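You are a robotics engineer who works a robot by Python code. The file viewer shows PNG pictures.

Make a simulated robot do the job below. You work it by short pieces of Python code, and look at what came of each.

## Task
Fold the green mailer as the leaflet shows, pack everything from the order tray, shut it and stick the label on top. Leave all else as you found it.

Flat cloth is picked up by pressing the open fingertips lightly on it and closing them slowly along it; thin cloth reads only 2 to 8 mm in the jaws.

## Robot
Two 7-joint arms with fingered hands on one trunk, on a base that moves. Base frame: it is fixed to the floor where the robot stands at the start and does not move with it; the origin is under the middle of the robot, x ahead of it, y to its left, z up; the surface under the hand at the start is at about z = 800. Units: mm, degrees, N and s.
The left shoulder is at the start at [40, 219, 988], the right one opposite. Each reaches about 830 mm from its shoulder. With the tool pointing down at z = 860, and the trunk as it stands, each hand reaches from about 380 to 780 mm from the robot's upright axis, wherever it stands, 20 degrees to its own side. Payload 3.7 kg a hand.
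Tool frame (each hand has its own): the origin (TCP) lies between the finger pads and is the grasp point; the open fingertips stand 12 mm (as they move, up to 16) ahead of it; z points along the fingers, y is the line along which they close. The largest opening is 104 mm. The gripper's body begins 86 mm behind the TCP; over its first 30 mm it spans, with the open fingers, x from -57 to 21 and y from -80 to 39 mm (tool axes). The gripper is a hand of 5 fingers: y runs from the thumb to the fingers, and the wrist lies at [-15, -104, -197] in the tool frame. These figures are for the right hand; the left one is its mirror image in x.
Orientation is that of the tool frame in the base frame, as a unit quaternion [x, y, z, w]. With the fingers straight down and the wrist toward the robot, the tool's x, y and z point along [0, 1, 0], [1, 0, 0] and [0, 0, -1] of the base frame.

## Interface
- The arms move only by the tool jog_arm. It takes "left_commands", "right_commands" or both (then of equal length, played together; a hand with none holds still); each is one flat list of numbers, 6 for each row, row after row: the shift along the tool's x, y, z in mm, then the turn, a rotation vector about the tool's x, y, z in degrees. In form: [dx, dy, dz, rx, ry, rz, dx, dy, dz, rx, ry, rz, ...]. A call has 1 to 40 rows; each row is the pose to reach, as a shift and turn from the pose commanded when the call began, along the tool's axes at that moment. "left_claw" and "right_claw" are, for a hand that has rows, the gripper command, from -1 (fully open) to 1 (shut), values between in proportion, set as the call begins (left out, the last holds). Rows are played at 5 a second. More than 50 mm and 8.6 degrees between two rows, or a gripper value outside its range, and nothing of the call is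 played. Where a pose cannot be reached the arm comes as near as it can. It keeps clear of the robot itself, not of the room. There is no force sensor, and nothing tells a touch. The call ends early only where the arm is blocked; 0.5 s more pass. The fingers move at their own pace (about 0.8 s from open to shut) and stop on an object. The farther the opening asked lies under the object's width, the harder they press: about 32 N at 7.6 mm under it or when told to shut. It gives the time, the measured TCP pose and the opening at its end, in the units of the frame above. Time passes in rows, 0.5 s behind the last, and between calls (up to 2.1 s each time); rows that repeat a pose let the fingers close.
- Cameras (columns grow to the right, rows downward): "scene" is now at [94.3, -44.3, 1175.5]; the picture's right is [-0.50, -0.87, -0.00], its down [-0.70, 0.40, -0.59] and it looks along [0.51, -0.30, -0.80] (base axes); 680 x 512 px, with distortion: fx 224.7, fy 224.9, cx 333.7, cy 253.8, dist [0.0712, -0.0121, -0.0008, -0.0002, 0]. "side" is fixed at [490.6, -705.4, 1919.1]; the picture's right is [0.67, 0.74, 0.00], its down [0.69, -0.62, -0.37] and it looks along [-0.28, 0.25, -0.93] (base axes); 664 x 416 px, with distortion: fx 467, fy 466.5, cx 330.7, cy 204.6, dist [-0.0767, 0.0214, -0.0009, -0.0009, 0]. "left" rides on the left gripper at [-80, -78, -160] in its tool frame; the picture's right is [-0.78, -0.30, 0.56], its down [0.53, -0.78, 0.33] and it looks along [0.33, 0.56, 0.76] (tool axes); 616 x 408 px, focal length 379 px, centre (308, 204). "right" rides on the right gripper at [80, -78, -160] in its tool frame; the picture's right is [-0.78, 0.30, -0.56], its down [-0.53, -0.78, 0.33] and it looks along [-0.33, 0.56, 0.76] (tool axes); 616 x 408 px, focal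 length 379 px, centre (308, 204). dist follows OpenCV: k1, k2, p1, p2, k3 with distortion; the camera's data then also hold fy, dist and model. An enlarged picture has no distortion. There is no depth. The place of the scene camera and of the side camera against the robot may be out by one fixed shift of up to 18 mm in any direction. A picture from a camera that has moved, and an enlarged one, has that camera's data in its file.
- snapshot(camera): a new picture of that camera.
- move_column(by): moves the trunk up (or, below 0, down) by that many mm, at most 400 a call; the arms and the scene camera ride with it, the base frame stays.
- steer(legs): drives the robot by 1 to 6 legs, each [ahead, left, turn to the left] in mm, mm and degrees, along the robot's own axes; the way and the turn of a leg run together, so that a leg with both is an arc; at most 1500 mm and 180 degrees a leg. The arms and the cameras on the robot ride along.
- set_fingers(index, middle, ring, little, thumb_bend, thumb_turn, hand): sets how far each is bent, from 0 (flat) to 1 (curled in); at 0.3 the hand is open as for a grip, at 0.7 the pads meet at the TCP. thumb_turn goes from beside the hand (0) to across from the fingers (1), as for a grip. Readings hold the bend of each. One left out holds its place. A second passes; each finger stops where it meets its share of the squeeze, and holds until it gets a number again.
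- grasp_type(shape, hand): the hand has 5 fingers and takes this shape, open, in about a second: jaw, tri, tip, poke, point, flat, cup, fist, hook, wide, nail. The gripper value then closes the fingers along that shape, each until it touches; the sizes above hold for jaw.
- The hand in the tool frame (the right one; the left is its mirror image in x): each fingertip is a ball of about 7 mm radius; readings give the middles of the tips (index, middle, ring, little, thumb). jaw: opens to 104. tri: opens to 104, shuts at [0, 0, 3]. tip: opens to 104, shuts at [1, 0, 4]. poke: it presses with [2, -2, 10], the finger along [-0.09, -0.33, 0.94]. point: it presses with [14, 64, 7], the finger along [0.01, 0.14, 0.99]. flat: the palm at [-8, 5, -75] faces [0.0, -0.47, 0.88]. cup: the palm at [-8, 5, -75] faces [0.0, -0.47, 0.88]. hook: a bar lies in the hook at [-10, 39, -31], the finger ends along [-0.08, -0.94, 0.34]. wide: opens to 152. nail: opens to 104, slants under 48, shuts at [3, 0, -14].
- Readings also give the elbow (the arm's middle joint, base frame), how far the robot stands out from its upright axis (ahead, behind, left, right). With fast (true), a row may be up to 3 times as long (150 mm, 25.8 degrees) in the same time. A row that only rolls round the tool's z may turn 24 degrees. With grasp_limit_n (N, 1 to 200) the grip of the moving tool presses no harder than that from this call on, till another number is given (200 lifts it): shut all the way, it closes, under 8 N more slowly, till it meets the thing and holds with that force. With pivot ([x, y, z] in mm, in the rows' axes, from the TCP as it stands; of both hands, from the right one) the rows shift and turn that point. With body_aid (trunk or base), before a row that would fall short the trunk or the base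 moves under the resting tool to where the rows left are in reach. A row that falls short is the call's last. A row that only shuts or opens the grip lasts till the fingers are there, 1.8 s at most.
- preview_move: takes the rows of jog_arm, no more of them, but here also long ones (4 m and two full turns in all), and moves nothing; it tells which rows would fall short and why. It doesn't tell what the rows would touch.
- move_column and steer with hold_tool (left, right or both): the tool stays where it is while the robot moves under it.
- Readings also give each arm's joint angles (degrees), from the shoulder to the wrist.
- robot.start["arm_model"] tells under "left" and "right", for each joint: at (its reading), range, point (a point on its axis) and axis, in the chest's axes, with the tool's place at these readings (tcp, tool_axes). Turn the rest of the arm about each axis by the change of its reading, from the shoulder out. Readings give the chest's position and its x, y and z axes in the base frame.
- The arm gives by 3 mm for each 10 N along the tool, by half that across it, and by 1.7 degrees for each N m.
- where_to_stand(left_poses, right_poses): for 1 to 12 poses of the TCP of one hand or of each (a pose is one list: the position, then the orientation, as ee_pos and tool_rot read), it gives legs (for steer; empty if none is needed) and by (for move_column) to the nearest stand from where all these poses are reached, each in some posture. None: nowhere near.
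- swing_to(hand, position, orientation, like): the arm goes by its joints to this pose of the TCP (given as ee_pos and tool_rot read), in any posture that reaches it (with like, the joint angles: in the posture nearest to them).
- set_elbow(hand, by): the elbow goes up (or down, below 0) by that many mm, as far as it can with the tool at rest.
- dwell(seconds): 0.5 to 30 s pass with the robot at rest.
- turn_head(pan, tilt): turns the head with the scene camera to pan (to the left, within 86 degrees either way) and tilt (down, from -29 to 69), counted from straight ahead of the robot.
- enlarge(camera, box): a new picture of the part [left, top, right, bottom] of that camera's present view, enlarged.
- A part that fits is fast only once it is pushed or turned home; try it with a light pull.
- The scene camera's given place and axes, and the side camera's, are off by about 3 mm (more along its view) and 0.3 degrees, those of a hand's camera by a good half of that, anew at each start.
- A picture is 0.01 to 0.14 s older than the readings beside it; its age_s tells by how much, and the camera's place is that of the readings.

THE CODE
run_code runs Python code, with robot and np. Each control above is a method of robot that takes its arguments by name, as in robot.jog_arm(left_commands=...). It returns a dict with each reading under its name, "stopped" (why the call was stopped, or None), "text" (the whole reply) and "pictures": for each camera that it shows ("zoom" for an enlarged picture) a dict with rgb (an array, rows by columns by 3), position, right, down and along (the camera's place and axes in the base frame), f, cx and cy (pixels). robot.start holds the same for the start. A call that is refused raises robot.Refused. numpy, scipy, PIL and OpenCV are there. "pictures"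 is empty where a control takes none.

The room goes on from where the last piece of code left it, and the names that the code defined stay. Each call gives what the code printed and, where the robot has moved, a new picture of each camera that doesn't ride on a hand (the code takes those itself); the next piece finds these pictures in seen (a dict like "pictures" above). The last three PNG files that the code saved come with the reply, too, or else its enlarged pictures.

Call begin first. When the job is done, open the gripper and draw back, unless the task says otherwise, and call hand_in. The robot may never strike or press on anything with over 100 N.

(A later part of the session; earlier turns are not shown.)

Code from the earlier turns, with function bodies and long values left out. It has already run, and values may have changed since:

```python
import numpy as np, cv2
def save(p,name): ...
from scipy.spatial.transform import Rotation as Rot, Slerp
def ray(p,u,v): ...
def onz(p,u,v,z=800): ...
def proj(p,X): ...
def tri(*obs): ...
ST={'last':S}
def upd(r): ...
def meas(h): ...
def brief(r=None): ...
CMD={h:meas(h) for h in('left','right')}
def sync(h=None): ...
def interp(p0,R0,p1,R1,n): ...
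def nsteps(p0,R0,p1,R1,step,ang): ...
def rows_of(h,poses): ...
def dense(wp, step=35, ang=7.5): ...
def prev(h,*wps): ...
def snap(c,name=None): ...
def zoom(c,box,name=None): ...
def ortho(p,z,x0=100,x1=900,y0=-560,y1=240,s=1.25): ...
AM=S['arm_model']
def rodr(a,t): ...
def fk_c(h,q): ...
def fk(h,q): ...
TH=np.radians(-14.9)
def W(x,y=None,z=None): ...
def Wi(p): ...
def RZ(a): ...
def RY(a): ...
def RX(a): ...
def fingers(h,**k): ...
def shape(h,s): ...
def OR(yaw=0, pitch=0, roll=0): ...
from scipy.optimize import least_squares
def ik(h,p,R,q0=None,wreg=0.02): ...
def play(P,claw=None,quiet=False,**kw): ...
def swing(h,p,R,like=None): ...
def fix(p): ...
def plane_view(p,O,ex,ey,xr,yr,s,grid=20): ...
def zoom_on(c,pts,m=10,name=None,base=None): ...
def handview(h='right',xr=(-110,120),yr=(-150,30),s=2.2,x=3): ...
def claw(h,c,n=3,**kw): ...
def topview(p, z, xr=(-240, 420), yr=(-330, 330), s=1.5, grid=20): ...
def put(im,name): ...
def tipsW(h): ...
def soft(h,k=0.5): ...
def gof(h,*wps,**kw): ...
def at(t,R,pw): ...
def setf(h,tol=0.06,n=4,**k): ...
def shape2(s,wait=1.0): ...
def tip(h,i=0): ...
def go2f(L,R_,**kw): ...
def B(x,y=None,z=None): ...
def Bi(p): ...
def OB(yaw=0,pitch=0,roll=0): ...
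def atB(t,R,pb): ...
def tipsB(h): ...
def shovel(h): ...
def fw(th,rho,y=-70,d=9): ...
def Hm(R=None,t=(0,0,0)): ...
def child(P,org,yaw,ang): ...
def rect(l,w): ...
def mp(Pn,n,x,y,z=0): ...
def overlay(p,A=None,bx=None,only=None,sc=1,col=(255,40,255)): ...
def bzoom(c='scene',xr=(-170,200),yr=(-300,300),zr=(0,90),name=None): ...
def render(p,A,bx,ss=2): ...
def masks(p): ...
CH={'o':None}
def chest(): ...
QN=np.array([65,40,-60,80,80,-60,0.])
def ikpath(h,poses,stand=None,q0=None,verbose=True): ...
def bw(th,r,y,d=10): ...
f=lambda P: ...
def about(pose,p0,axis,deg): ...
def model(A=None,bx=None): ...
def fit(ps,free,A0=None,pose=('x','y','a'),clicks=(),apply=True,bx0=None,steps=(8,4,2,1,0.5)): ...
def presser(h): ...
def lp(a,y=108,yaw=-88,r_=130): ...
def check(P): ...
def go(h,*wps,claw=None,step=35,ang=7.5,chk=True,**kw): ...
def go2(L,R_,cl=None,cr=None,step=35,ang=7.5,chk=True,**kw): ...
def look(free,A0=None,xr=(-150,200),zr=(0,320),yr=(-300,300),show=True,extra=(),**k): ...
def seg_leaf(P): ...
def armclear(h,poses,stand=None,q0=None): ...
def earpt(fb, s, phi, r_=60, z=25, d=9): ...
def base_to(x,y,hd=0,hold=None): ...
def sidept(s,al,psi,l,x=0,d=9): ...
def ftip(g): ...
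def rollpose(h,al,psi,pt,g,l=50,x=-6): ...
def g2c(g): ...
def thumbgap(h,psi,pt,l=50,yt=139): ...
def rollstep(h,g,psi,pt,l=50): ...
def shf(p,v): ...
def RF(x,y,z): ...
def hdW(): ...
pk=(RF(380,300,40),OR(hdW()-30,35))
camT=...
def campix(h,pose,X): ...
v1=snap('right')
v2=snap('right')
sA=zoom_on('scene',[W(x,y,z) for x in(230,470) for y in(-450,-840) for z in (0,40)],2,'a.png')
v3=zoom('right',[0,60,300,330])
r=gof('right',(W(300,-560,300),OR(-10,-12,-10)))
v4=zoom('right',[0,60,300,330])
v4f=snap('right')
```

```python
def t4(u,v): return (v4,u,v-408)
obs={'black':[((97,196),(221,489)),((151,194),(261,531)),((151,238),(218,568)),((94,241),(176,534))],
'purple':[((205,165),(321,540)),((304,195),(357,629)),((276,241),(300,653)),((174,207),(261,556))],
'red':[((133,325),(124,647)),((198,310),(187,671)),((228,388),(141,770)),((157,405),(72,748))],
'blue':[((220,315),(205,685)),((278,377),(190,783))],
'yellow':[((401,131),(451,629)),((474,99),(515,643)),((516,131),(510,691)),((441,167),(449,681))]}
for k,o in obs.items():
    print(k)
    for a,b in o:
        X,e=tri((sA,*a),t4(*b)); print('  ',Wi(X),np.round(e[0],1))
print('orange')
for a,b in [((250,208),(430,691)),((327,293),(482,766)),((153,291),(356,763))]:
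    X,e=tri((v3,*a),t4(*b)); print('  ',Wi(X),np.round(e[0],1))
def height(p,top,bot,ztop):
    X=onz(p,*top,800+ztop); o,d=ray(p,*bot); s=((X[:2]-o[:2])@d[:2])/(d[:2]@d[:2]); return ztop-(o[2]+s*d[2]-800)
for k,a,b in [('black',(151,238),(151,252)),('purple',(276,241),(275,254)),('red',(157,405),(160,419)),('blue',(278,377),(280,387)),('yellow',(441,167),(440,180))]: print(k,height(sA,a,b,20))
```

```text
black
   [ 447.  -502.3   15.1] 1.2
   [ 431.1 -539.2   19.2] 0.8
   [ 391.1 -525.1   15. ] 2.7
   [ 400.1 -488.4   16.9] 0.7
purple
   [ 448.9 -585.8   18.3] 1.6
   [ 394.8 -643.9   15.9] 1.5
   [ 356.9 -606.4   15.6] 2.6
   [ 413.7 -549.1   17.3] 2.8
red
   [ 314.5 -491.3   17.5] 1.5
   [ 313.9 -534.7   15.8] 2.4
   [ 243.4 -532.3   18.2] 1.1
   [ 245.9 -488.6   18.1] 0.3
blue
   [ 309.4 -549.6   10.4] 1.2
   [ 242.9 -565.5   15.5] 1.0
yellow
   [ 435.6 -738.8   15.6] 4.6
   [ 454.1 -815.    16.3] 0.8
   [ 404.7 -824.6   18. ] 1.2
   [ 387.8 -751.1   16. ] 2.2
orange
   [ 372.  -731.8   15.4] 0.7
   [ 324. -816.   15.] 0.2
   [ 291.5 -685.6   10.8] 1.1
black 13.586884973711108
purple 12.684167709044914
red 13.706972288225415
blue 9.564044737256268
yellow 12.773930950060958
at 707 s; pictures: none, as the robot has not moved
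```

```python
print(ST['last']['stands out'])
ITEM={'red':dict(c=(279.5,-512),yaw=2,w=70,l=44,top=17),'blue':dict(c=(288,-601),yaw=-77.3,w=92,l=68,top=13),
'purple':dict(c=(403,-596),yaw=-44,w=52,l=80,top=16),'black':dict(c=(417,-513.5),yaw=-18,w=46,l=40,top=17),
'yellow':dict(c=(419,-780),yaw=13,w=49,l=75,top=16),'orange':dict(c=(308,-748),yaw=-31.5,w=94,l=94,top=27)}
def clear_q(h,q):
    p,R,pts=fk(h,q); w=np.array([Wi(x) for x in pts]); tw=lambda v:Wi(p+R@np.array(v,float)); sx=1 if h=='right' else -1
    parts={'upper':(np.linspace(w[1],w[3],8),58),'fore':(np.linspace(w[3],w[5],10),48),'wrist':(w[5:6],60),'hand':(np.linspace(w[5],tw((-15*sx,20,-80)),6),42),'cam':(np.linspace(tw((85*sx,-88,-172)),w[6],4),28)}
    d={k:seg_leaf(P).min()-r_ for k,(P,r_) in parts.items()}; k=min(d,key=d.get); return d[k],k,w
def ik_elb(h,p,R,q0,ez):
    c,C=chest(); pc=C.T@(np.array(p)-c); Rc=C.T@R.as_matrix(); rg=np.array(AM[h]['range']); q0=np.clip(q0,rg[:,0]+4.1,rg[:,1]-4.1)
    def f(q):
        a,B_,pts,_=fk_c(h,q); return np.r_[a-pc,200*Rot.from_matrix(B_@Rc.T).as_rotvec(),0.03*(pts[3][2]-ez)]
    s=least_squares(f,q0,bounds=(rg[:,0]+4,rg[:,1]-4),max_nfev=40); e=f(s.x); return s.x,np.linalg.norm(e[:6])
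def trystand(h,pose,st,ez=30):
    CH['o']=st
    try:
        q,e=ik_elb(h,*pose,np.array([100,30,-100,60,80,-60,30.]),ez); d,k,w=clear_q(h,q); return q,e,d,k,w
    finally: CH['o']=None
for n,it in ITEM.items():
    for roll in ([0,-20] if n=='red' else [0]):
        pose=(W(*it['c'],14),OR(it['yaw'],0,roll)); res=[]
        for x,hd in[(-250,0),(-250,20),(-250,-20),(-350,0)]:
            for y in(-150,-250,-350,-450):
                q,e,d,k,w=trystand('right',pose,(x,y,hd,430))
                if e<2 and q[5]>-104: res.append((round(d),k,(x,y,hd),np.round(q).astype(int).tolist(),np.round(w[3]).tolist()))
        res.sort(key=lambda a:-a[0]); print(n,roll); [print('   ',a) for a in res[:4]]
```

```text
[726.0, 288.0, 600.0, 408.0]
red 0
    (-8, 'fore', (-250, -450, 20), [94, 37, -143, 106, 28, -54, 126], [169.0, -720.0, 436.0])
    (-17, 'fore', (-250, -350, 20), [94, 57, -143, 110, 19, -48, 116], [123.0, -720.0, 429.0])
    (-22, 'fore', (-250, -450, 0), [94, 8, -143, 88, 40, -42, 119], [105.0, -701.0, 440.0])
    (-28, 'fore', (-250, -350, 0), [95, 25, -143, 94, 31, -38, 114], [82.0, -690.0, 439.0])
red -20
    (18, 'fore', (-350, -150, 0), [89, 30, -143, 62, 51, -28, 70], [-31.0, -516.0, 409.0])
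    (15, 'fore', (-250, -150, -20), [90, 13, -143, 70, 44, -31, 77], [-16.0, -532.0, 418.0])
    (8, 'fore', (-350, -250, 0), [89, 20, -143, 66, 52, -37, 78], [-8.0, -562.0, 413.0])
    (4, 'fore', (-250, -250, -20), [91, 2, -143, 73, 46, -40, 84], [11.0, -575.0, 422.0])
blue 0
    (40, 'fore', (-250, -450, 20), [94, 29, -143, 88, 81, -73, 161], [177.0, -677.0, 436.0])
    (32, 'fore', (-250, -350, 20), [95, 45, -143, 93, 69, -72, 156], [153.0, -666.0, 434.0])
    (17, 'fore', (-250, -250, 20), [95, 61, -143, 92, 60, -69, 146], [110.0, -638.0, 431.0])
    (15, 'fore', (-250, -450, 0), [90, 0, -143, 65, 90, -72, 145], [106.0, -656.0, 416.0])
purple 0
    (84, 'fore', (-250, -450, 20), [92, 29, -143, 72, 68, -56, 127], [176.0, -680.0, 424.0])
    (73, 'fore', (-250, -350, 20), [92, 43, -143, 76, 60, -52, 122], [158.0, -655.0, 426.0])
    (54, 'fore', (-250, -250, 20), [92, 55, -143, 73, 57, -44, 113], [129.0, -612.0, 423.0])
    (36, 'fore', (-250, -150, 20), [89, 62, -143, 63, 63, -33, 99], [105.0, -544.0, 414.0])
black 0
    (73, 'fore', (-250, -450, 20), [91, 24, -143, 70, 61, -44, 113], [179.0, -650.0, 422.0])
    (67, 'fore', (-250, -350, 20), [93, 38, -143, 76, 51, -40, 111], [166.0, -630.0, 427.0])
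    (53, 'fore', (-250, -250, 20), [93, 51, -143, 76, 48, -33, 104], [139.0, -595.0, 425.0])
    (43, 'fore', (-250, -150, 20), [91, 61, -143, 69, 54, -23, 89], [110.0, -538.0, 419.0])
yellow 0
    (99, 'upper', (-250, -450, 20), [90, 60, -143, 64, 135, -7, -17], [110.0, -838.0, 415.0])
    (59, 'fore', (-250, -350, 20), [72, 66, -121, 45, 160, -23, -54], [86.0, -759.0, 378.0])
    (50, 'upper', (-250, -450, 0), [80, 26, -139, 35, 160, -21, -36], [73.0, -795.0, 368.0])
orange 0
    (53, 'fore', (-250, -450, 20), [95, 66, -143, 101, 33, -54, 123], [90.0, -862.0, 429.0])
    (42, 'fore', (-250, -450, 0), [94, 33, -143, 85, 46, -45, 119], [63.0, -828.0, 434.0])
    (27, 'fore', (-250, -350, 20), [97, 79, -143, 94, 32, -42, 109], [35.0, -807.0, 424.0])
    (22, 'fore', (-250, -350, 0), [93, 44, -143, 79, 46, -36, 108], [27.0, -778.0, 428.0])
at 707 s; pictures: none, as the robot has not moved
```

```python
def search(h,pose,stands,ezs=(30,-80),n=3):
    res=[]
    for st in stands:
        for ez in ezs:
            q,e,d,k,w=trystand(h,pose,st,ez)
            if e<2 and q[5]>-104 and q[3]>22: res.append((round(d),k,st,np.round(q).astype(int).tolist(),np.round(w[3]).tolist()))
    res.sort(key=lambda a:-a[0]); [print('   ',a) for a in res[:n]]
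SL_=[(x,y,hd,430) for x,hd in[(-250,0),(-250,-20),(-255,-35),(-350,-20)] for y in(-250,-350,-450,-550,-650)]
for n,roll in [('red',0),('red',-12),('blue',0),('purple',0),('black',0),('orange',0)]:
    it=ITEM[n]; print('left',n,roll); search('left',(W(*it['c'],14),OR(it['yaw'],0,roll)),SL_,(30,))
SR_=[(x,y,hd,430) for x,hd in[(-250,20),(-255,32)] for y in(-350,-450,-520)]
for n,roll,dy in [('red',0,0),('red',-15,0),('red',15,0),('red',0,180),('blue',0,0),('blue',0,180),('blue',0,90),('orange',0,0),('orange',0,90)]:
    it=ITEM[n]; print('right',n,roll,dy); search('right',(W(*it['c'],14),OR(it['yaw']+dy,0,roll)),SR_,(30,),2)
```

```text
left red 0
    (4, 'wrist', (-250, -350, 0, 430), [68, -19, -106, 46, 41, -63, 88], [60.0, -251.0, 316.0])
    (4, 'wrist', (-250, -450, 0, 430), [92, -14, -143, 71, 61, -45, 115], [95.0, -315.0, 424.0])
    (4, 'wrist', (-250, -550, 0, 430), [94, 2, -143, 85, 46, -44, 121], [107.0, -328.0, 438.0])
left red -12
    (33, 'wrist', (-250, -350, 0, 430), [83, -19, -135, 57, 58, -41, 115], [81.0, -246.0, 382.0])
    (33, 'wrist', (-250, -450, 0, 430), [92, -7, -143, 77, 45, -37, 133], [102.0, -281.0, 425.0])
    (33, 'wrist', (-250, -550, 0, 430), [93, 9, -143, 89, 31, -36, 135], [104.0, -290.0, 433.0])
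left blue 0
    (46, 'cam', (-250, -450, -20, 430), [90, 12, -141, 68, 160, -11, -54], [174.0, -314.0, 416.0])
    (46, 'cam', (-250, -550, -20, 430), [93, 28, -141, 80, 160, -9, -65], [178.0, -325.0, 427.0])
    (46, 'cam', (-250, -650, -20, 430), [93, 44, -140, 86, 155, -13, -73], [157.0, -337.0, 425.0])
left purple 0
    (132, 'fore', (-255, -450, -35, 430), [90, 28, -143, 66, 68, -12, 62], [217.0, -341.0, 416.0])
    (131, 'fore', (-255, -550, -35, 430), [93, 44, -143, 77, 50, -10, 70], [219.0, -352.0, 426.0])
    (125, 'fore', (-255, -350, -35, 430), [84, 11, -143, 42, 110, -16, 29], [186.0, -329.0, 382.0])
left black 0
    (142, 'wrist', (-255, -350, -35, 430), [89, 20, -143, 61, 65, -30, 92], [207.0, -284.0, 410.0])
    (142, 'wrist', (-255, -450, -35, 430), [93, 37, -143, 76, 46, -30, 101], [221.0, -295.0, 426.0])
    (142, 'wrist', (-255, -550, -35, 430), [94, 53, -143, 85, 36, -27, 98], [210.0, -306.0, 429.0])
left orange 0
    (58, 'fore', (-255, -650, -35, 430), [95, 37, -143, 97, 27, -38, 112], [221.0, -492.0, 436.0])
    (52, 'fore', (-255, -550, -35, 430), [94, 19, -143, 82, 42, -35, 110], [206.0, -490.0, 433.0])
    (44, 'fore', (-250, -650, -20, 430), [94, 15, -143, 84, 37, -30, 106], [177.0, -497.0, 435.0])
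right red 0 0
    (-6, 'wrist', (-250, -520, 20, 430), [95, 23, -143, 100, 37, -54, 129], [179.0, -714.0, 441.0])
    (-6, 'wrist', (-255, -450, 32, 430), [93, 56, -143, 114, 22, -59, 126], [189.0, -730.0, 427.0])
right red -15 0
    (-1, 'fore', (-255, -520, 32, 430), [94, 30, -143, 103, 46, -69, 122], [210.0, -661.0, 436.0])
    (-3, 'fore', (-255, -450, 32, 430), [93, 44, -143, 110, 36, -70, 119], [206.0, -669.0, 430.0])
right red 15 0
    (10, 'wrist', (-250, -520, 20, 430), [93, 32, -143, 103, 18, -45, 144], [174.0, -765.0, 429.0])
    (10, 'wrist', (-255, -450, 32, 430), [91, 65, -143, 114, 6, -45, 138], [166.0, -777.0, 419.0])
right red 0 180
    (99, 'fore', (-255, -350, 32, 430), [90, 49, -143, 65, 139, -77, -158], [200.0, -597.0, 415.0])
    (96, 'upper', (-255, -450, 32, 430), [89, 36, -143, 59, 147, -77, -152], [210.0, -624.0, 409.0])
right blue 0 0
    (51, 'fore', (-255, -520, 32, 430), [94, 35, -143, 91, 83, -75, 168], [211.0, -687.0, 436.0])
    (49, 'fore', (-255, -450, 32, 430), [95, 48, -143, 97, 74, -76, 166], [203.0, -687.0, 435.0])
right blue 0 180
    (108, 'upper', (-255, -520, 32, 430), [93, 62, -141, 83, 160, -35, -104], [174.0, -833.0, 424.0])
    (107, 'upper', (-255, -450, 32, 430), [94, 70, -143, 80, 160, -42, -111], [151.0, -800.0, 424.0])
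right blue 0 90
    (31, 'wrist', (-250, -520, 20, 430), [95, 44, -143, 105, 22, -44, 116], [157.0, -827.0, 434.0])
    (31, 'wrist', (-255, -520, 32, 430), [94, 63, -143, 113, 16, -48, 114], [171.0, -838.0, 426.0])
right orange 0 0
    (69, 'fore', (-255, -520, 32, 430), [95, 76, -143, 109, 31, -62, 130], [132.0, -893.0, 424.0])
    (67, 'fore', (-250, -520, 20, 430), [95, 55, -143, 103, 37, -59, 131], [129.0, -881.0, 432.0])
right orange 0 90
    (107, 'upper', (-250, -520, 20, 430), [94, 67, -141, 84, 160, -18, -82], [86.0, -935.0, 424.0])
    (103, 'upper', (-255, -520, 32, 430), [98, 88, -143, 89, 147, -18, -75], [81.0, -940.0, 419.0])
at 707 s; pictures: none, as the robot has not moved
```

```python
def clr(h='right'):
    d,k,w=clear_q(h,np.array(ST['last'][h+'_joint angles'])); print('  leaflet clearance %.0f (%s)'%(d,k),'elbow',w[3].round(),'wrist',w[5].round()); return d
def carry(): return (RF(440,-200,-30),OR(hdW()+10,0))
r=gof('right',(W(250,-560,390),OR(0,0)),carry()); clr()
base_to(-260,-500,20)
clr()
shape('right','wide')
it=ITEM['orange']
r=gof('right',(W(*it['c'],360),OR(it['yaw'],0)),claw=-0.5); clr()
r=gof('right',(W(*it['c'],260),None)); clr()
print(r['right_fingertips'],r['right_width'])
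snap('right','a.png')
```

```text
right W [  99.2 -531.9  403.2] err [ 0.1 -0.1  0.4] rot err 0.2 w 98.9 elb [-146.6 -810.   532.1] q [123  58 -95 119  88 -79  53]
  leaflet clearance 182 (hand) elbow [-147. -809.  533.] wrist [  -1. -563.  601.]
base W [-259.9 -502. ] 20.1 None []
  leaflet clearance 178 (upper) elbow [  90. -881.  533.] wrist [ 143. -600.  602.]
right W [ 306.6 -747.5  362. ] err [-1.4  0.5  2. ] rot err 0.3 w 110.5 elb [  49.5 -939.4  485.6] q [ 122   73 -102  111   68 -101   82]
  leaflet clearance 155 (upper) elbow [  47. -938.  488.] wrist [ 209. -705.  562.]
right W [ 307.6 -748.5  259.4] err [-0.4 -0.5 -0.6] rot err 0.1 w 110.5 elb [  43.9 -948.2  463.6] q [ 112   76 -110  116   58  -90   91]
  leaflet clearance 136 (upper) elbow [  42. -947.  461.] wrist [ 209. -705.  458.]
[[6.1, 63.9, -0.4], [-11.0, 64.3, 0.4], [-26.4, 65.0, -3.0], [-43.3, 62.5, -22.8], [-0.1, -66.0, -0.6]] 110.5
at 717 s; pictures: scene, side, a.png
```

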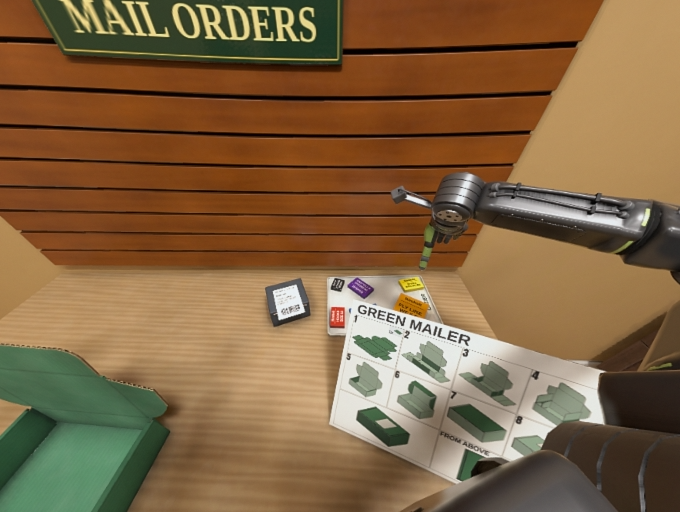

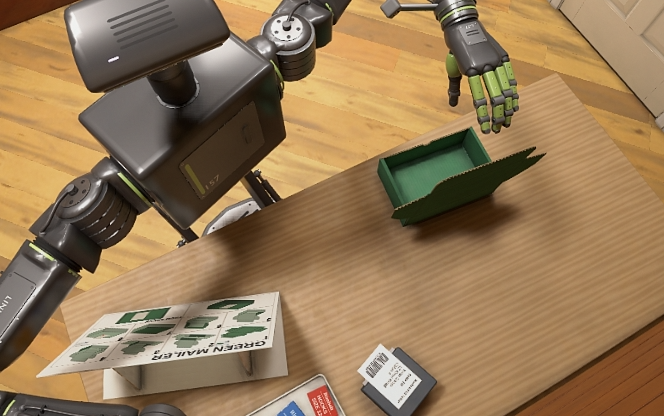

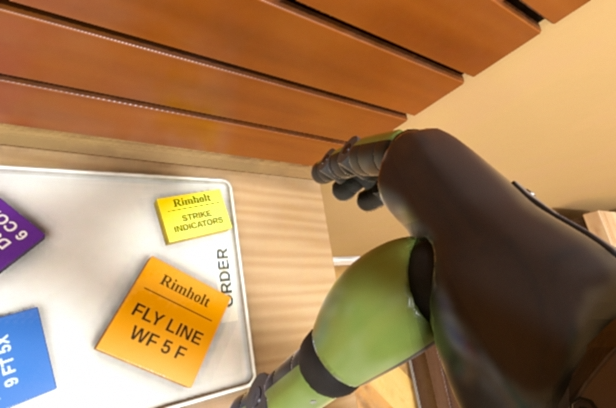

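```python
def descend(z,xy=None,h='right',st=40,minc=25,want=55):
    while True:
        p=Wi(CMD[h][0])
        if p[2]<=z+0.5: break
        z2=max(z,p[2]-st); q=(xy if xy is not None else p[:2])
        r=go(h,(W(q[0],q[1],z2),None),step=20,quiet=True); soft(h,0.3); d=clr(h)
        if d<want:
            r=upd(robot.set_elbow(hand=h,by=40)); d=clr(h)
        if d<minc: raise RuntimeError('too near the leaflet')
    print('at',Wi(meas(h)[0]),np.round(ST['last'][h+'_joint angles']))
def itemview(n,p=None,m=75,s=4,h='right'):
    it=ITEM[n]; p=p or snap(h); cx,cy=it['c']
    im=topview(p,it['top'],(cx-m,cx+m),(cy-m,cy+m),s,10)
    a=np.radians(it['yaw']); u=np.array([np.cos(a),np.sin(a)]); v=np.array([-u[1],u[0]])
    pts=np.array([np.array(it['c'])+i*u*it['w']/2+j*v*it['l']/2 for i,j in[(1,1),(1,-1),(-1,-1),(-1,1)]])
    px=np.c_[(cy+m-pts[:,1])*s,(cx+m-pts[:,0])*s]; cv2.polylines(im,[px.round().astype(np.int32)],True,(255,0,255),1); return im
i1=itemview('orange')
descend(100,it['c'])
i2=itemview('orange'); put(np.hstack([i1,i2]),'b.png'); snap('right','a.png')
```

```text
leaflet clearance 130 (upper) elbow [  44. -946.  452.] wrist [ 209. -705.  418.]
  leaflet clearance 105 (wrist) elbow [  49. -943.  445.] wrist [ 209. -706.  378.]
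  leaflet clearance 79 (wrist) elbow [  57. -937.  438.] wrist [ 208. -706.  338.]
  leaflet clearance 63 (wrist) elbow [  68. -928.  432.] wrist [ 208. -707.  299.]
at [ 305.9 -748.9   99. ] [  92.   71. -120.  111.   41.  -71.  109.]
at 721 s; pictures: scene, side, b.png, a.png
```

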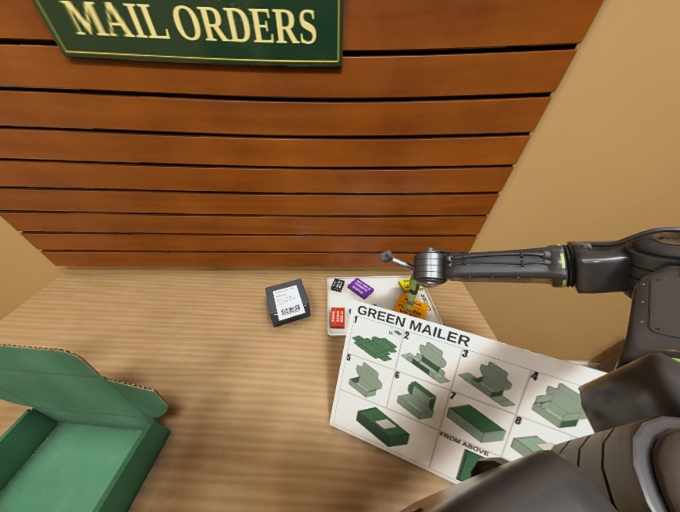

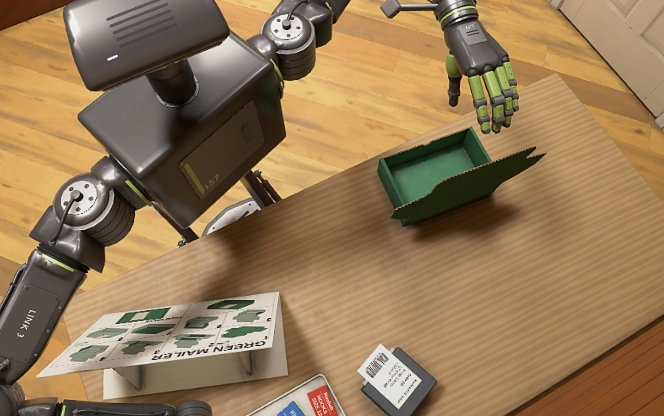

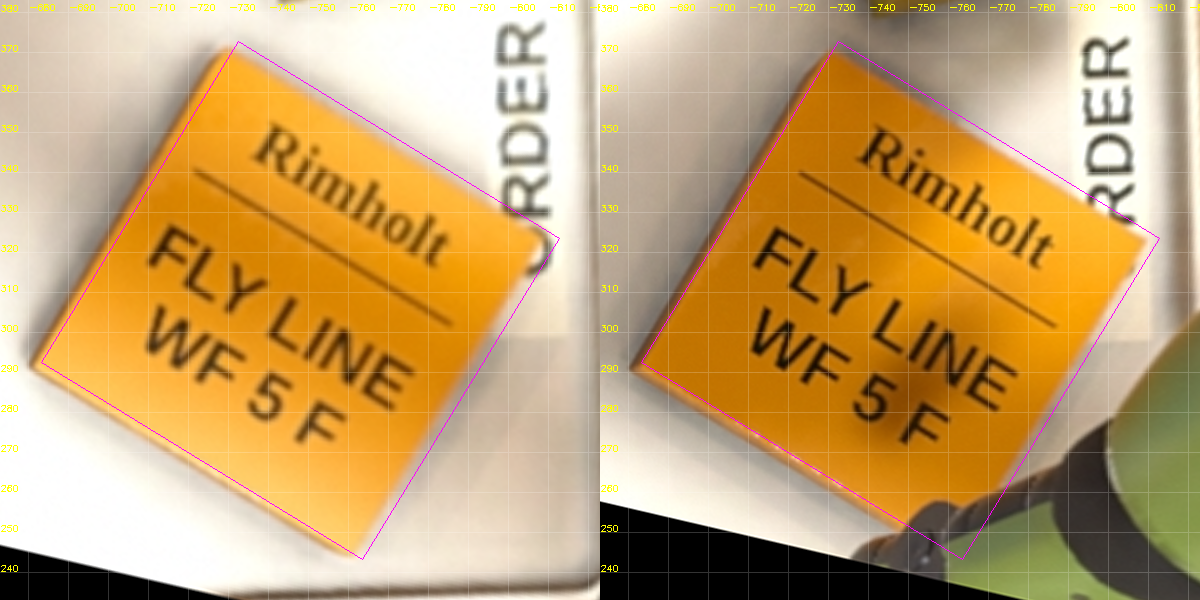

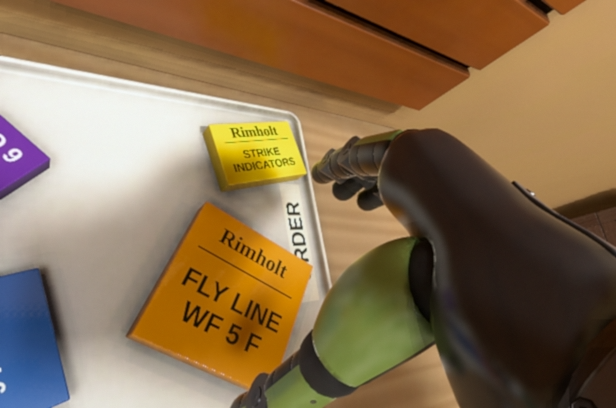

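```python
it.update(c=(307.5,-746),w=92,l=92,top=25)
descend(40,(308.5,-744.5),st=30)
descend(17,st=12)
print(tipsW('right'))
r=claw('right',1,8,grasp_limit_n=12); print(r['right_width'],r['right_fingertips'])
def ascend(z,h='right',st=45):
    while True:
        p=Wi(CMD[h][0])
        if p[2]>=z-0.5: break
        r=go(h,(W(p[0],p[1],min(z,p[2]+st)),None),step=15,quiet=True); soft(h,0.3); d=clr(h)
        if d<25: raise RuntimeError('too near the leaflet')
    print('w',r[h+'_width'])
ascend(60)
snap('right','a.png')
```

```text
leaflet clearance 59 (wrist) elbow [  80. -917.  422.] wrist [ 212. -703.  270.]
  leaflet clearance 60 (wrist) elbow [  88. -907.  414.] wrist [ 210. -705.  240.]
at [ 309.4 -745.1   40.9] [  88.   65. -125.  105.   37.  -65.  117.]
  leaflet clearance 58 (fore) elbow [  92. -904.  408.] wrist [ 210. -706.  226.]
  leaflet clearance 57 (fore) elbow [  95. -899.  403.] wrist [ 211. -705.  216.]
at [ 308.9 -745.2   16.9] [  84.   63. -125.  102.   35.  -63.  119.]
[[ 366.6 -773.3   17.1]
 [ 358.1 -788.1   16.3]
 [ 350.6 -801.6   19.6]
 [ 339.7 -814.9   39.4]
 [ 252.5 -710.9   17.7]]
92.1 [[5.3, 50.5, 4.5], [-11.0, 51.6, 3.8], [-27.8, 50.2, -0.1], [-42.1, 48.3, -15.1], [1.5, -55.6, 3.0]]
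  leaflet clearance 59 (wrist) elbow [  81. -916.  413.] wrist [ 211. -703.  258.]
w 92.1
at 728 s; pictures: scene, side, a.png
```

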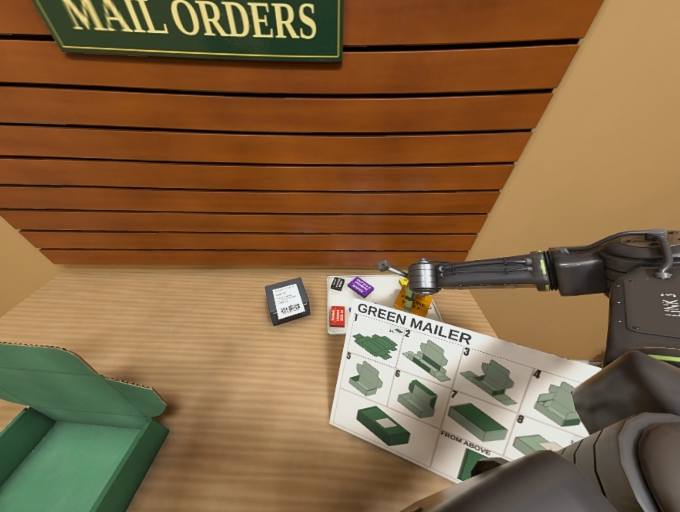

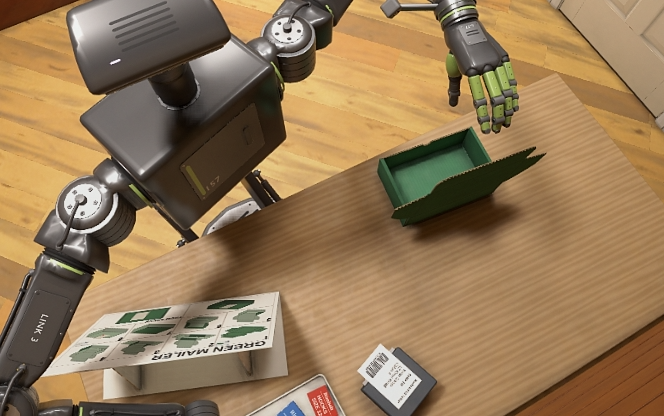

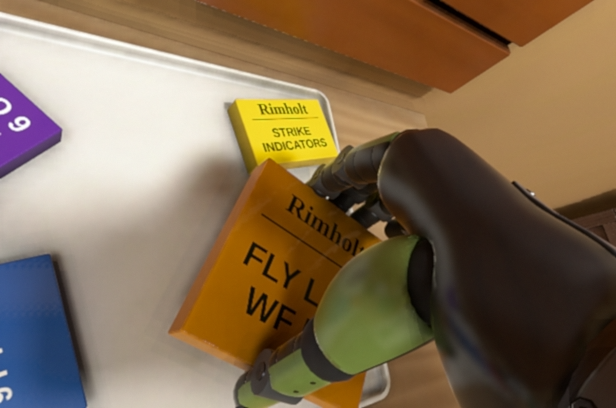

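```python
def to_box():
    r=gof('right',carry(),step=25); clr()
    base_to(-520,-60,10)
    r=upd(robot.turn_head(pan=-5,tilt=50))
    print('w',ST['last']['right_width'])
ascend(380,st=80)
to_box()
r=gof('right',(B(-30,-45,370),OB(3,0)),(B(-5,-45,200),OB(3,0)),step=25)
ps=look([],xr=(-100,120),yr=(-190,190),zr=(0,300),extra=['right'])
```

```text
leaflet clearance 82 (wrist) elbow [  60. -936.  431.] wrist [ 212. -703.  339.]
  leaflet clearance 129 (upper) elbow [  48. -944.  451.] wrist [ 211. -702.  420.]
  leaflet clearance 139 (upper) elbow [  48. -943.  466.] wrist [ 211. -701.  500.]
  leaflet clearance 155 (upper) elbow [  55. -933.  488.] wrist [ 211. -700.  576.]
w 92.6
right W [ 226.7 -536.2  399.2] err [ 1.2  1.4 -2.9] rot err 0.3 w 92.7 elb [  97.4 -881.5  518.3] q [118  58 -89 119  86 -82  53]
  leaflet clearance 170 (upper) elbow [  97. -879.  521.] wrist [ 142. -600.  601.]
base W [-516.5  -59. ] 9.6 None []
w 92.5
right W [-75.4 -53.2 198.8] err [ 0.7 -1.4 -1.2] rot err 0.3 w 92.2 elb [-137.6 -344.3  482.9] q [ 101   26 -109  122   56  -86  113]
fit {'x': -66.5, 'y': -6.5, 'a': -5.85} {} cost 18985
at 746 s; pictures: scene, side, a.png, b.png, c.png
```

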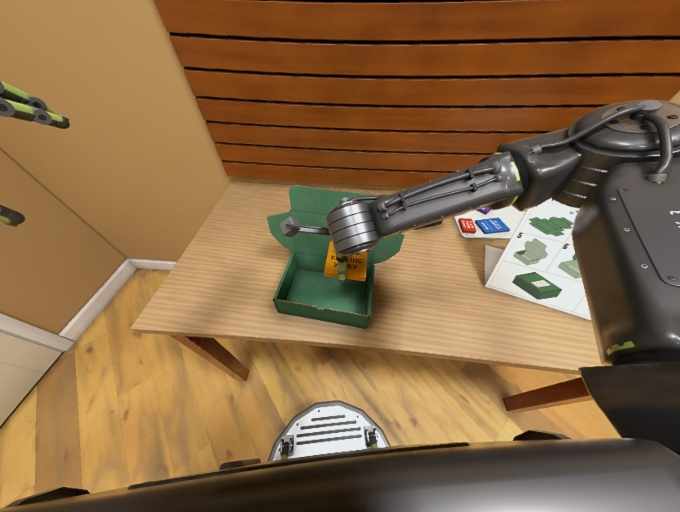

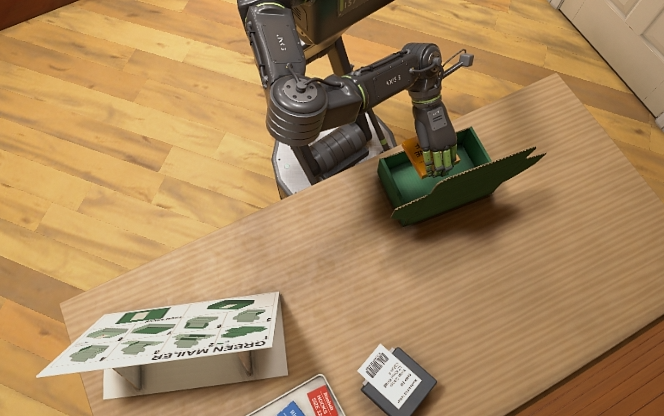

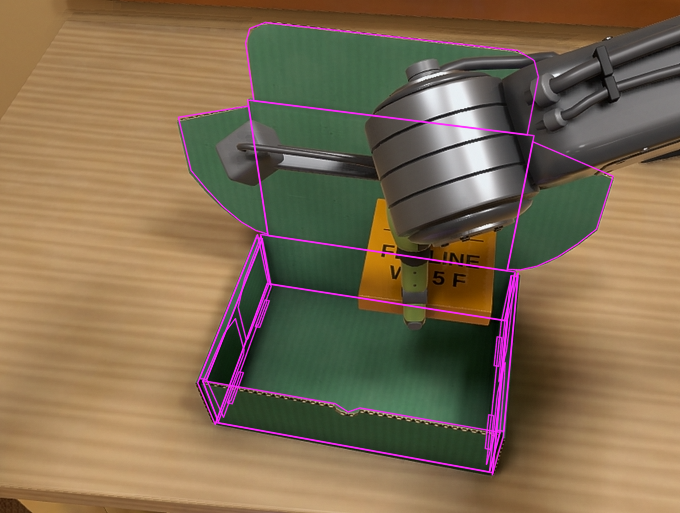

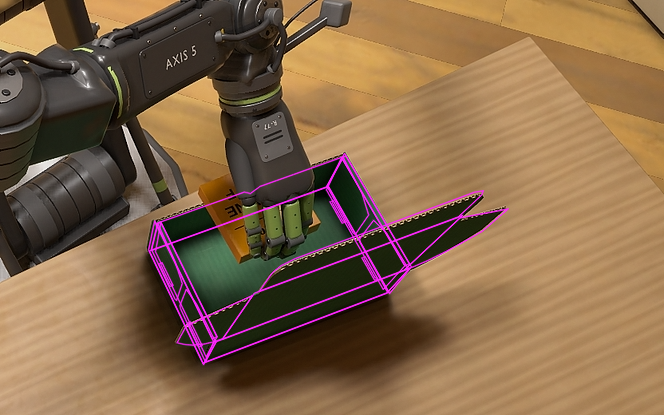

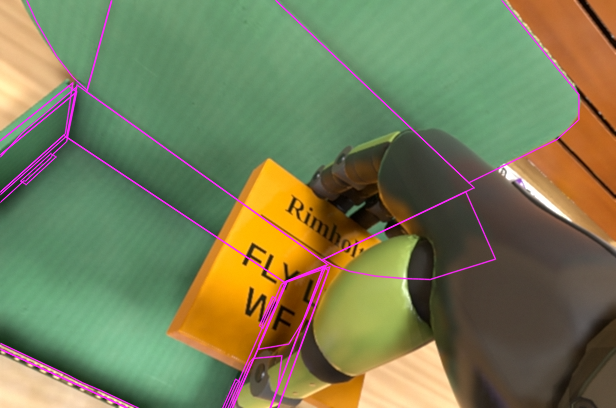

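```python
r=gof('right',(B(-1,-42,110),OB(1,0)),step=20)
r=gof('right',(B(-1,-42,30),None),step=12)
r=go('right',(B(-1,-42,17.5),None),step=4)
r=claw('right',-0.38,5); print(r['right_width'],tipsB('right'))
r=gof('right',(B(-3,-42,120),None),step=15)
r=gof('right',(B(-40,-42,230),None))
snap('right','a.png'); bzoom('side',xr=(-90,90),yr=(-130,130),zr=(0,80),name='b.png')
```

```text
right W [-72.2 -48.2 109.9] err [-0.5 -0.  -0.1] rot err 0.1 w 92.2 elb [-126.9 -324.   427.2] q [  90   22 -116  115   44  -83  120]
right W [-72.1 -48.2  29.9] err [-0.4  0.  -0.1] rot err 0.1 w 92.2 elb [-127.6 -306.6  377.3] q [  82   19 -121  107   35  -78  123]
right W [-71.7 -49.3  17.4] err [ 0.  -1.1 -0.1] rot err 0.0 w 93.6 elb [-131.4 -303.7  368.4] q [  80   18 -122  105   34  -77  123]
104.4 [[ 57.9 -36.3  14.9]
 [ 57.9 -52.   13.1]
 [ 59.8 -68.6  17.2]
 [ 57.8 -84.7  38.5]
 [-61.5 -43.6  16.6]]
right W [-74.8 -48.7 120.2] err [-1.  -0.7  0.2] rot err 0.0 w 104.7 elb [-127.5 -320.3  434.5] q [  93   22 -116  117   46  -83  120]
right W [-110.   -42.9  230.7] err [0.6 1.3 0.7] rot err 0.2 w 104.7 elb [-135.6 -322.2  494.7] q [ 104   23 -104  126   63  -93  119]
at 755 s; pictures: scene, side, a.png, b.png
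```

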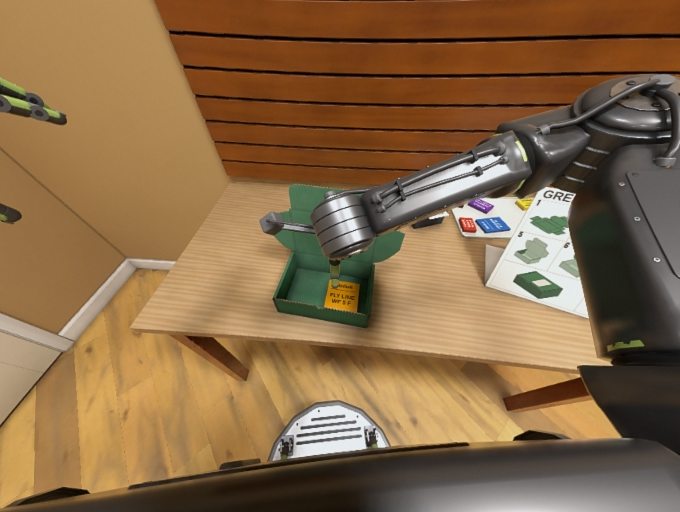

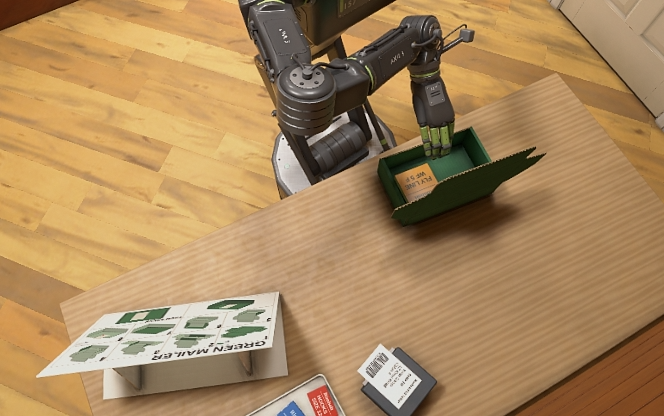

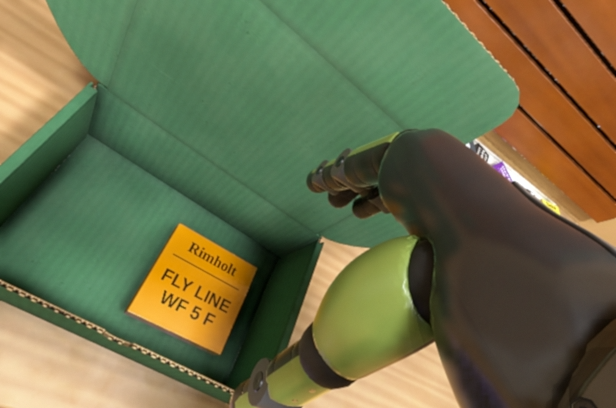

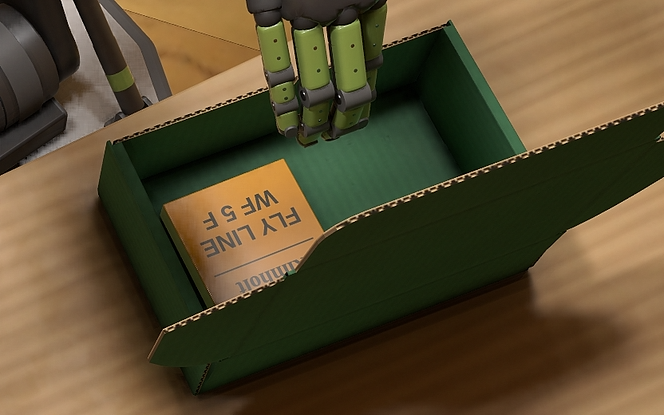

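```python
def to_tray(st=(-255,-510,20)):
    p=Wi(CMD['right'][0]); r=gof('right',(W(p[0],p[1],385),None)); r=gof('right',carry())
    base_to(*st); r=upd(robot.turn_head(pan=-25,tilt=45)); clr()
to_tray()
shape('right','jaw')
it=ITEM['blue']; it.update(yaw=12.7,w=68,l=92)
def w2c(w): return 1-w/52
r=gof('right',(W(it['c'][0]+50,it['c'][1],370),OR(it['yaw'],0)),claw=w2c(84),grasp_limit_n=200); clr()
descend(130,(it['c'][0]+50,it['c'][1]),st=60)
p=snap('right','a.png')
put(np.hstack([itemview('blue',p),itemview('red',p)]),'b.png')
```

```text
right W [-113.   -44.3  384.2] err [-2.7 -0.8 -0.8] rot err 0.1 w 104.7 elb [-165.4 -339.4  574.8] q [ 119   25  -89  119   84 -100  106]
right W [ -52.4 -183.2  401.7] err [-2.6 -0.   0.1] rot err 0.5 w 104.7 elb [-234.  -498.   513.4] q [115  58 -85 120  85 -84  54]
base W [-256.5 -507. ] 20.5 None []
  leaflet clearance 166 (upper) elbow [ 105. -880.  515.] wrist [ 143. -602.  602.]
right W [ 339.  -601.2  369.1] err [ 1.  -0.2 -0.9] rot err 0.2 w 85.1 elb [ 106.5 -885.8  488.6] q [108  61 -88 104  74 -82  52]
  leaflet clearance 152 (upper) elbow [ 106. -888.  490.] wrist [ 238. -638.  569.]
  leaflet clearance 140 (upper) elbow [ 103. -896.  471.] wrist [ 237. -638.  508.]
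  leaflet clearance 129 (upper) elbow [ 103. -899.  453.] wrist [ 237. -639.  447.]
  leaflet clearance 107 (cam) elbow [ 105. -897.  432.] wrist [ 237. -639.  387.]
  leaflet clearance 71 (cam) elbow [ 112. -888.  416.] wrist [ 238. -637.  330.]
at [ 337.4 -600.1  131.6] [  85.   62. -104.  107.   46.  -56.   71.]
at 771 s; pictures: scene, side, a.png, b.png
```

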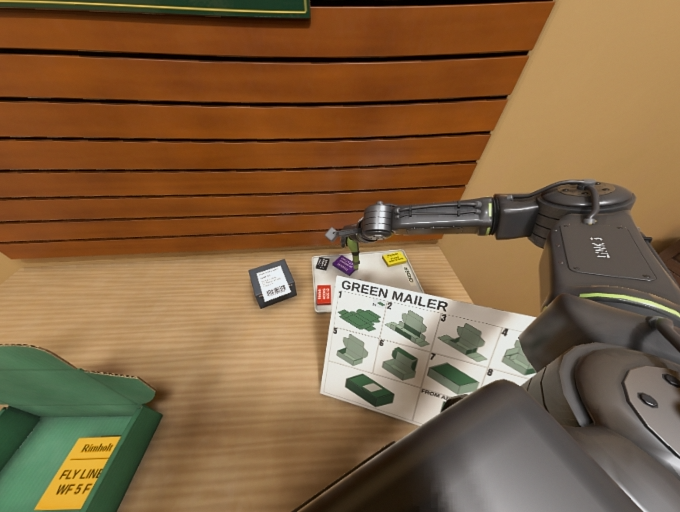

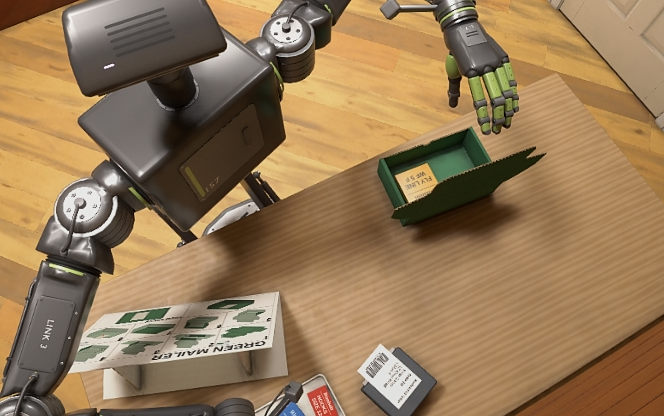

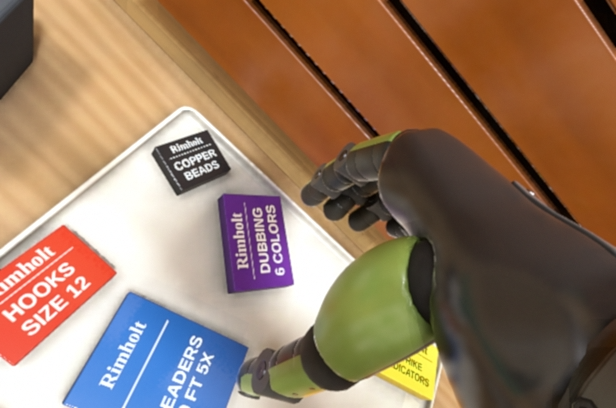

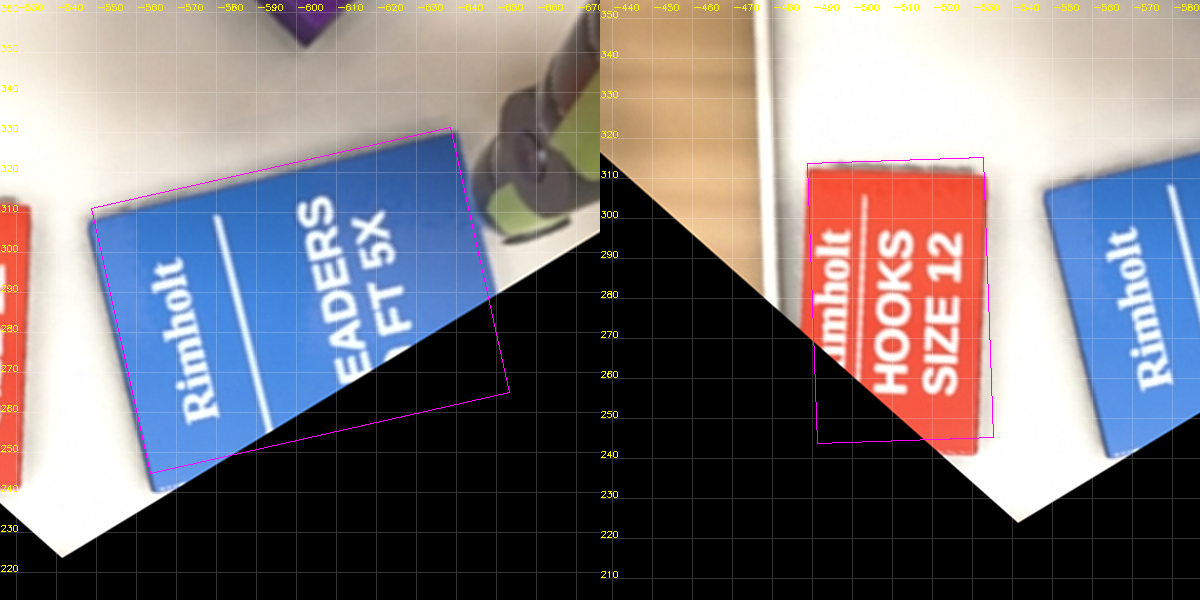

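```python
it.update(c=(285,-601.5),w=70,l=94,yaw=13.3); ITEM['red'].update(c=(276.5,-510),yaw=-2,w=71)
r=upd(robot.set_elbow(hand='right',by=40)); clr()
descend(40,(335,-601),st=30,want=70)
for x in(320,305,295,285):
    r=go('right',(W(x,-600,40),OR(13.3,0.5)),step=8,quiet=True); soft('right',0.3); d=clr()
    if d<18: break
print(Wi(meas('right')[0]),ST['last']['right_joint angles'])
snap('right','a.png'); zoom('side',[150,280,400,416],'b.png'); zoom_on('scene',[W(x,y,z) for x in(100,330) for y in(-520,-760) for z in (0,330)],2,'c.png')
```

```text
leaflet clearance 71 (cam) elbow [ 119. -876.  455.] wrist [ 237. -638.  330.]
  leaflet clearance 60 (cam) elbow [ 123. -872.  439.] wrist [ 236. -640.  299.]
  leaflet clearance 60 (cam) elbow [ 134. -849.  478.] wrist [ 236. -640.  299.]
  leaflet clearance 60 (wrist) elbow [ 137. -851.  445.] wrist [ 236. -638.  270.]
  leaflet clearance 59 (wrist) elbow [ 147. -824.  480.] wrist [ 234. -638.  269.]
  leaflet clearance 61 (wrist) elbow [ 147. -830.  442.] wrist [ 234. -638.  238.]
  leaflet clearance 60 (wrist) elbow [ 154. -811.  464.] wrist [ 234. -638.  241.]
  leaflet clearance 60 (wrist) elbow [ 153. -812.  460.] wrist [ 234. -638.  238.]
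  leaflet clearance 60 (wrist) elbow [ 153. -812.  459.] wrist [ 234. -637.  238.]
at [ 335.8 -600.9   38.1] [ 101.   44. -146.   99.   29.  -36.  108.]
  leaflet clearance 47 (wrist) elbow [ 149. -826.  451.] wrist [ 220. -636.  239.]
  leaflet clearance 33 (wrist) elbow [ 142. -839.  442.] wrist [ 204. -637.  238.]
  leaflet clearance 24 (wrist) elbow [ 137. -851.  435.] wrist [ 194. -640.  239.]
  leaflet clearance 14 (wrist) elbow [ 130. -861.  422.] wrist [ 183. -638.  238.]
[ 284.7 -600.2   40.9] [93.7, 54.7, -133.1, 111.6, 26.1, -48.6, 100.8]
at 783 s; pictures: scene, side, a.png, b.png, c.png
```

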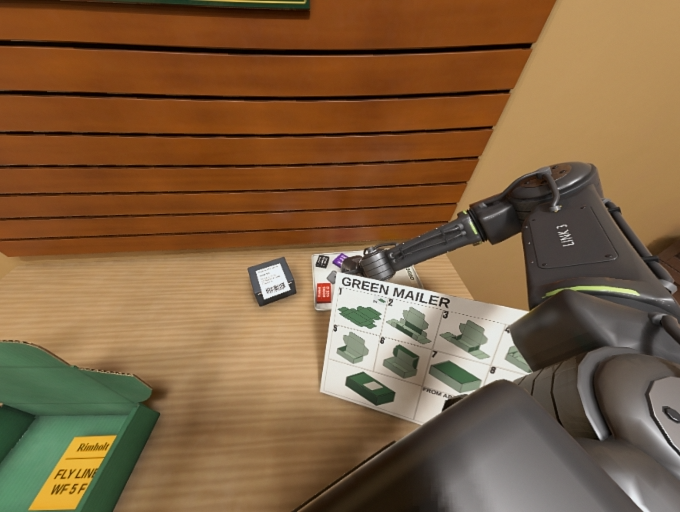

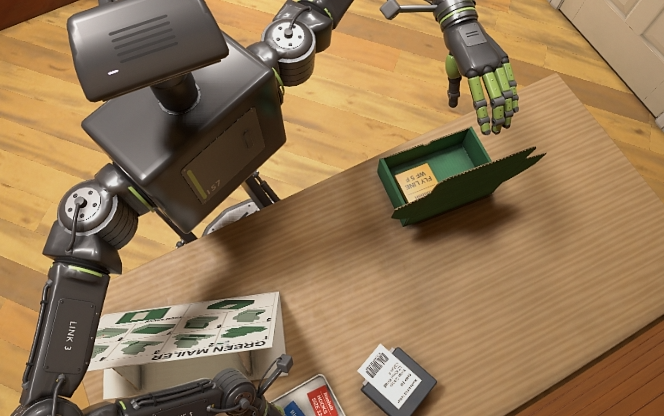

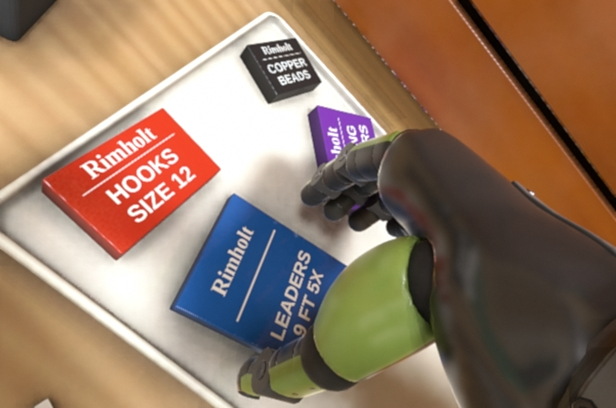

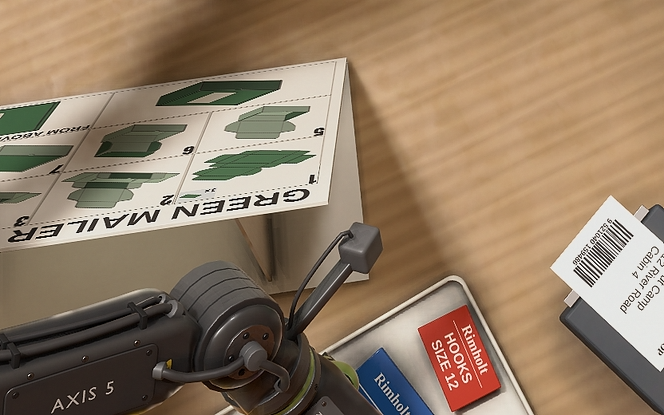

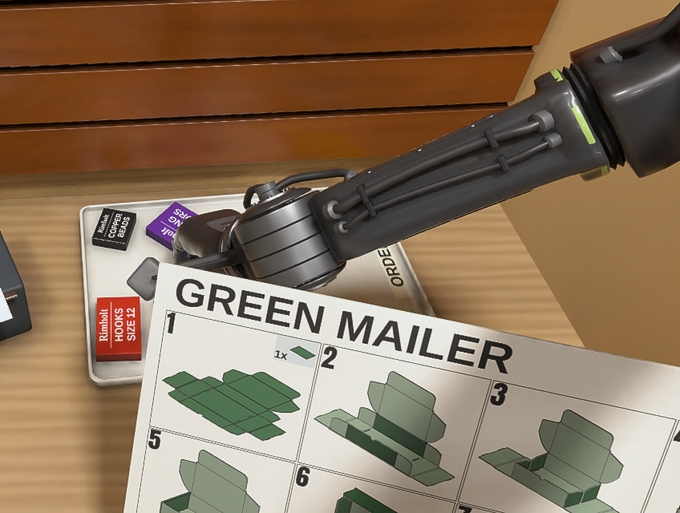

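```python
print(meas('right'))
print(CMD)
```

```text
(array([ 475.8, -828.2,  840.9]), Rotation.from_matrix(array([[ 0.,  1.,  0.],
                            [ 1., -0., -0.],
                            [ 0.,  0., -1.]])))
{'left': (array([ 325.9, -260.5, 1271.7]), Rotation.from_matrix(array([[ 0.4,  0.7,  0.5],
                            [ 0.9, -0.3, -0.2],
                            [ 0. ,  0.6, -0.8]]))), 'right': (array([ 476. , -828.1,  840.3]), Rotation.from_matrix(array([[ 0.,  1.,  0.],
                            [ 1., -0., -0.],
                            [ 0.,  0., -1.]])))}
at 783 s; pictures: none, as the robot has not moved
```

```python
p=snap('right','a.png')
print(ITEM)
print(tipsW('right'))
z=zoom_on('side',np.array([W(228,-478,0),W(462,-478,0),W(462,-828,0),W(228,-828,0)]),m=15,name='b.png')
z=zoom_on('scene',np.array([W(228,-478,0),W(462,-478,0),W(462,-828,0),W(228,-828,0)]),m=15,name='c.png')
```

```text
{'red': {'c': (276.5, -510), 'yaw': -2, 'w': 71, 'l': 44, 'top': 17}, 'blue': {'c': (285, -601.5), 'yaw': 13.3, 'w': 70, 'l': 94, 'top': 13}, 'purple': {'c': (403, -596), 'yaw': -44, 'w': 52, 'l': 80, 'top': 16}, 'black': {'c': (417, -513.5), 'yaw': -18, 'w': 46, 'l': 40, 'top': 17}, 'yellow': {'c': (419, -780), 'yaw': 13, 'w': 49, 'l': 75, 'top': 16}, 'orange': {'c': (307.5, -746), 'yaw': -31.5, 'w': 92, 'l': 92, 'top': 25}}
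[[ 330.4 -583.1   36.9]
 [ 334.7 -598.9   37.8]
 [ 339.5 -615.3   40.8]
 [ 343.8 -629.8   56.9]
 [ 235.7 -611.4   37.9]]
at 783 s; pictures: a.png, b.png, c.png
```

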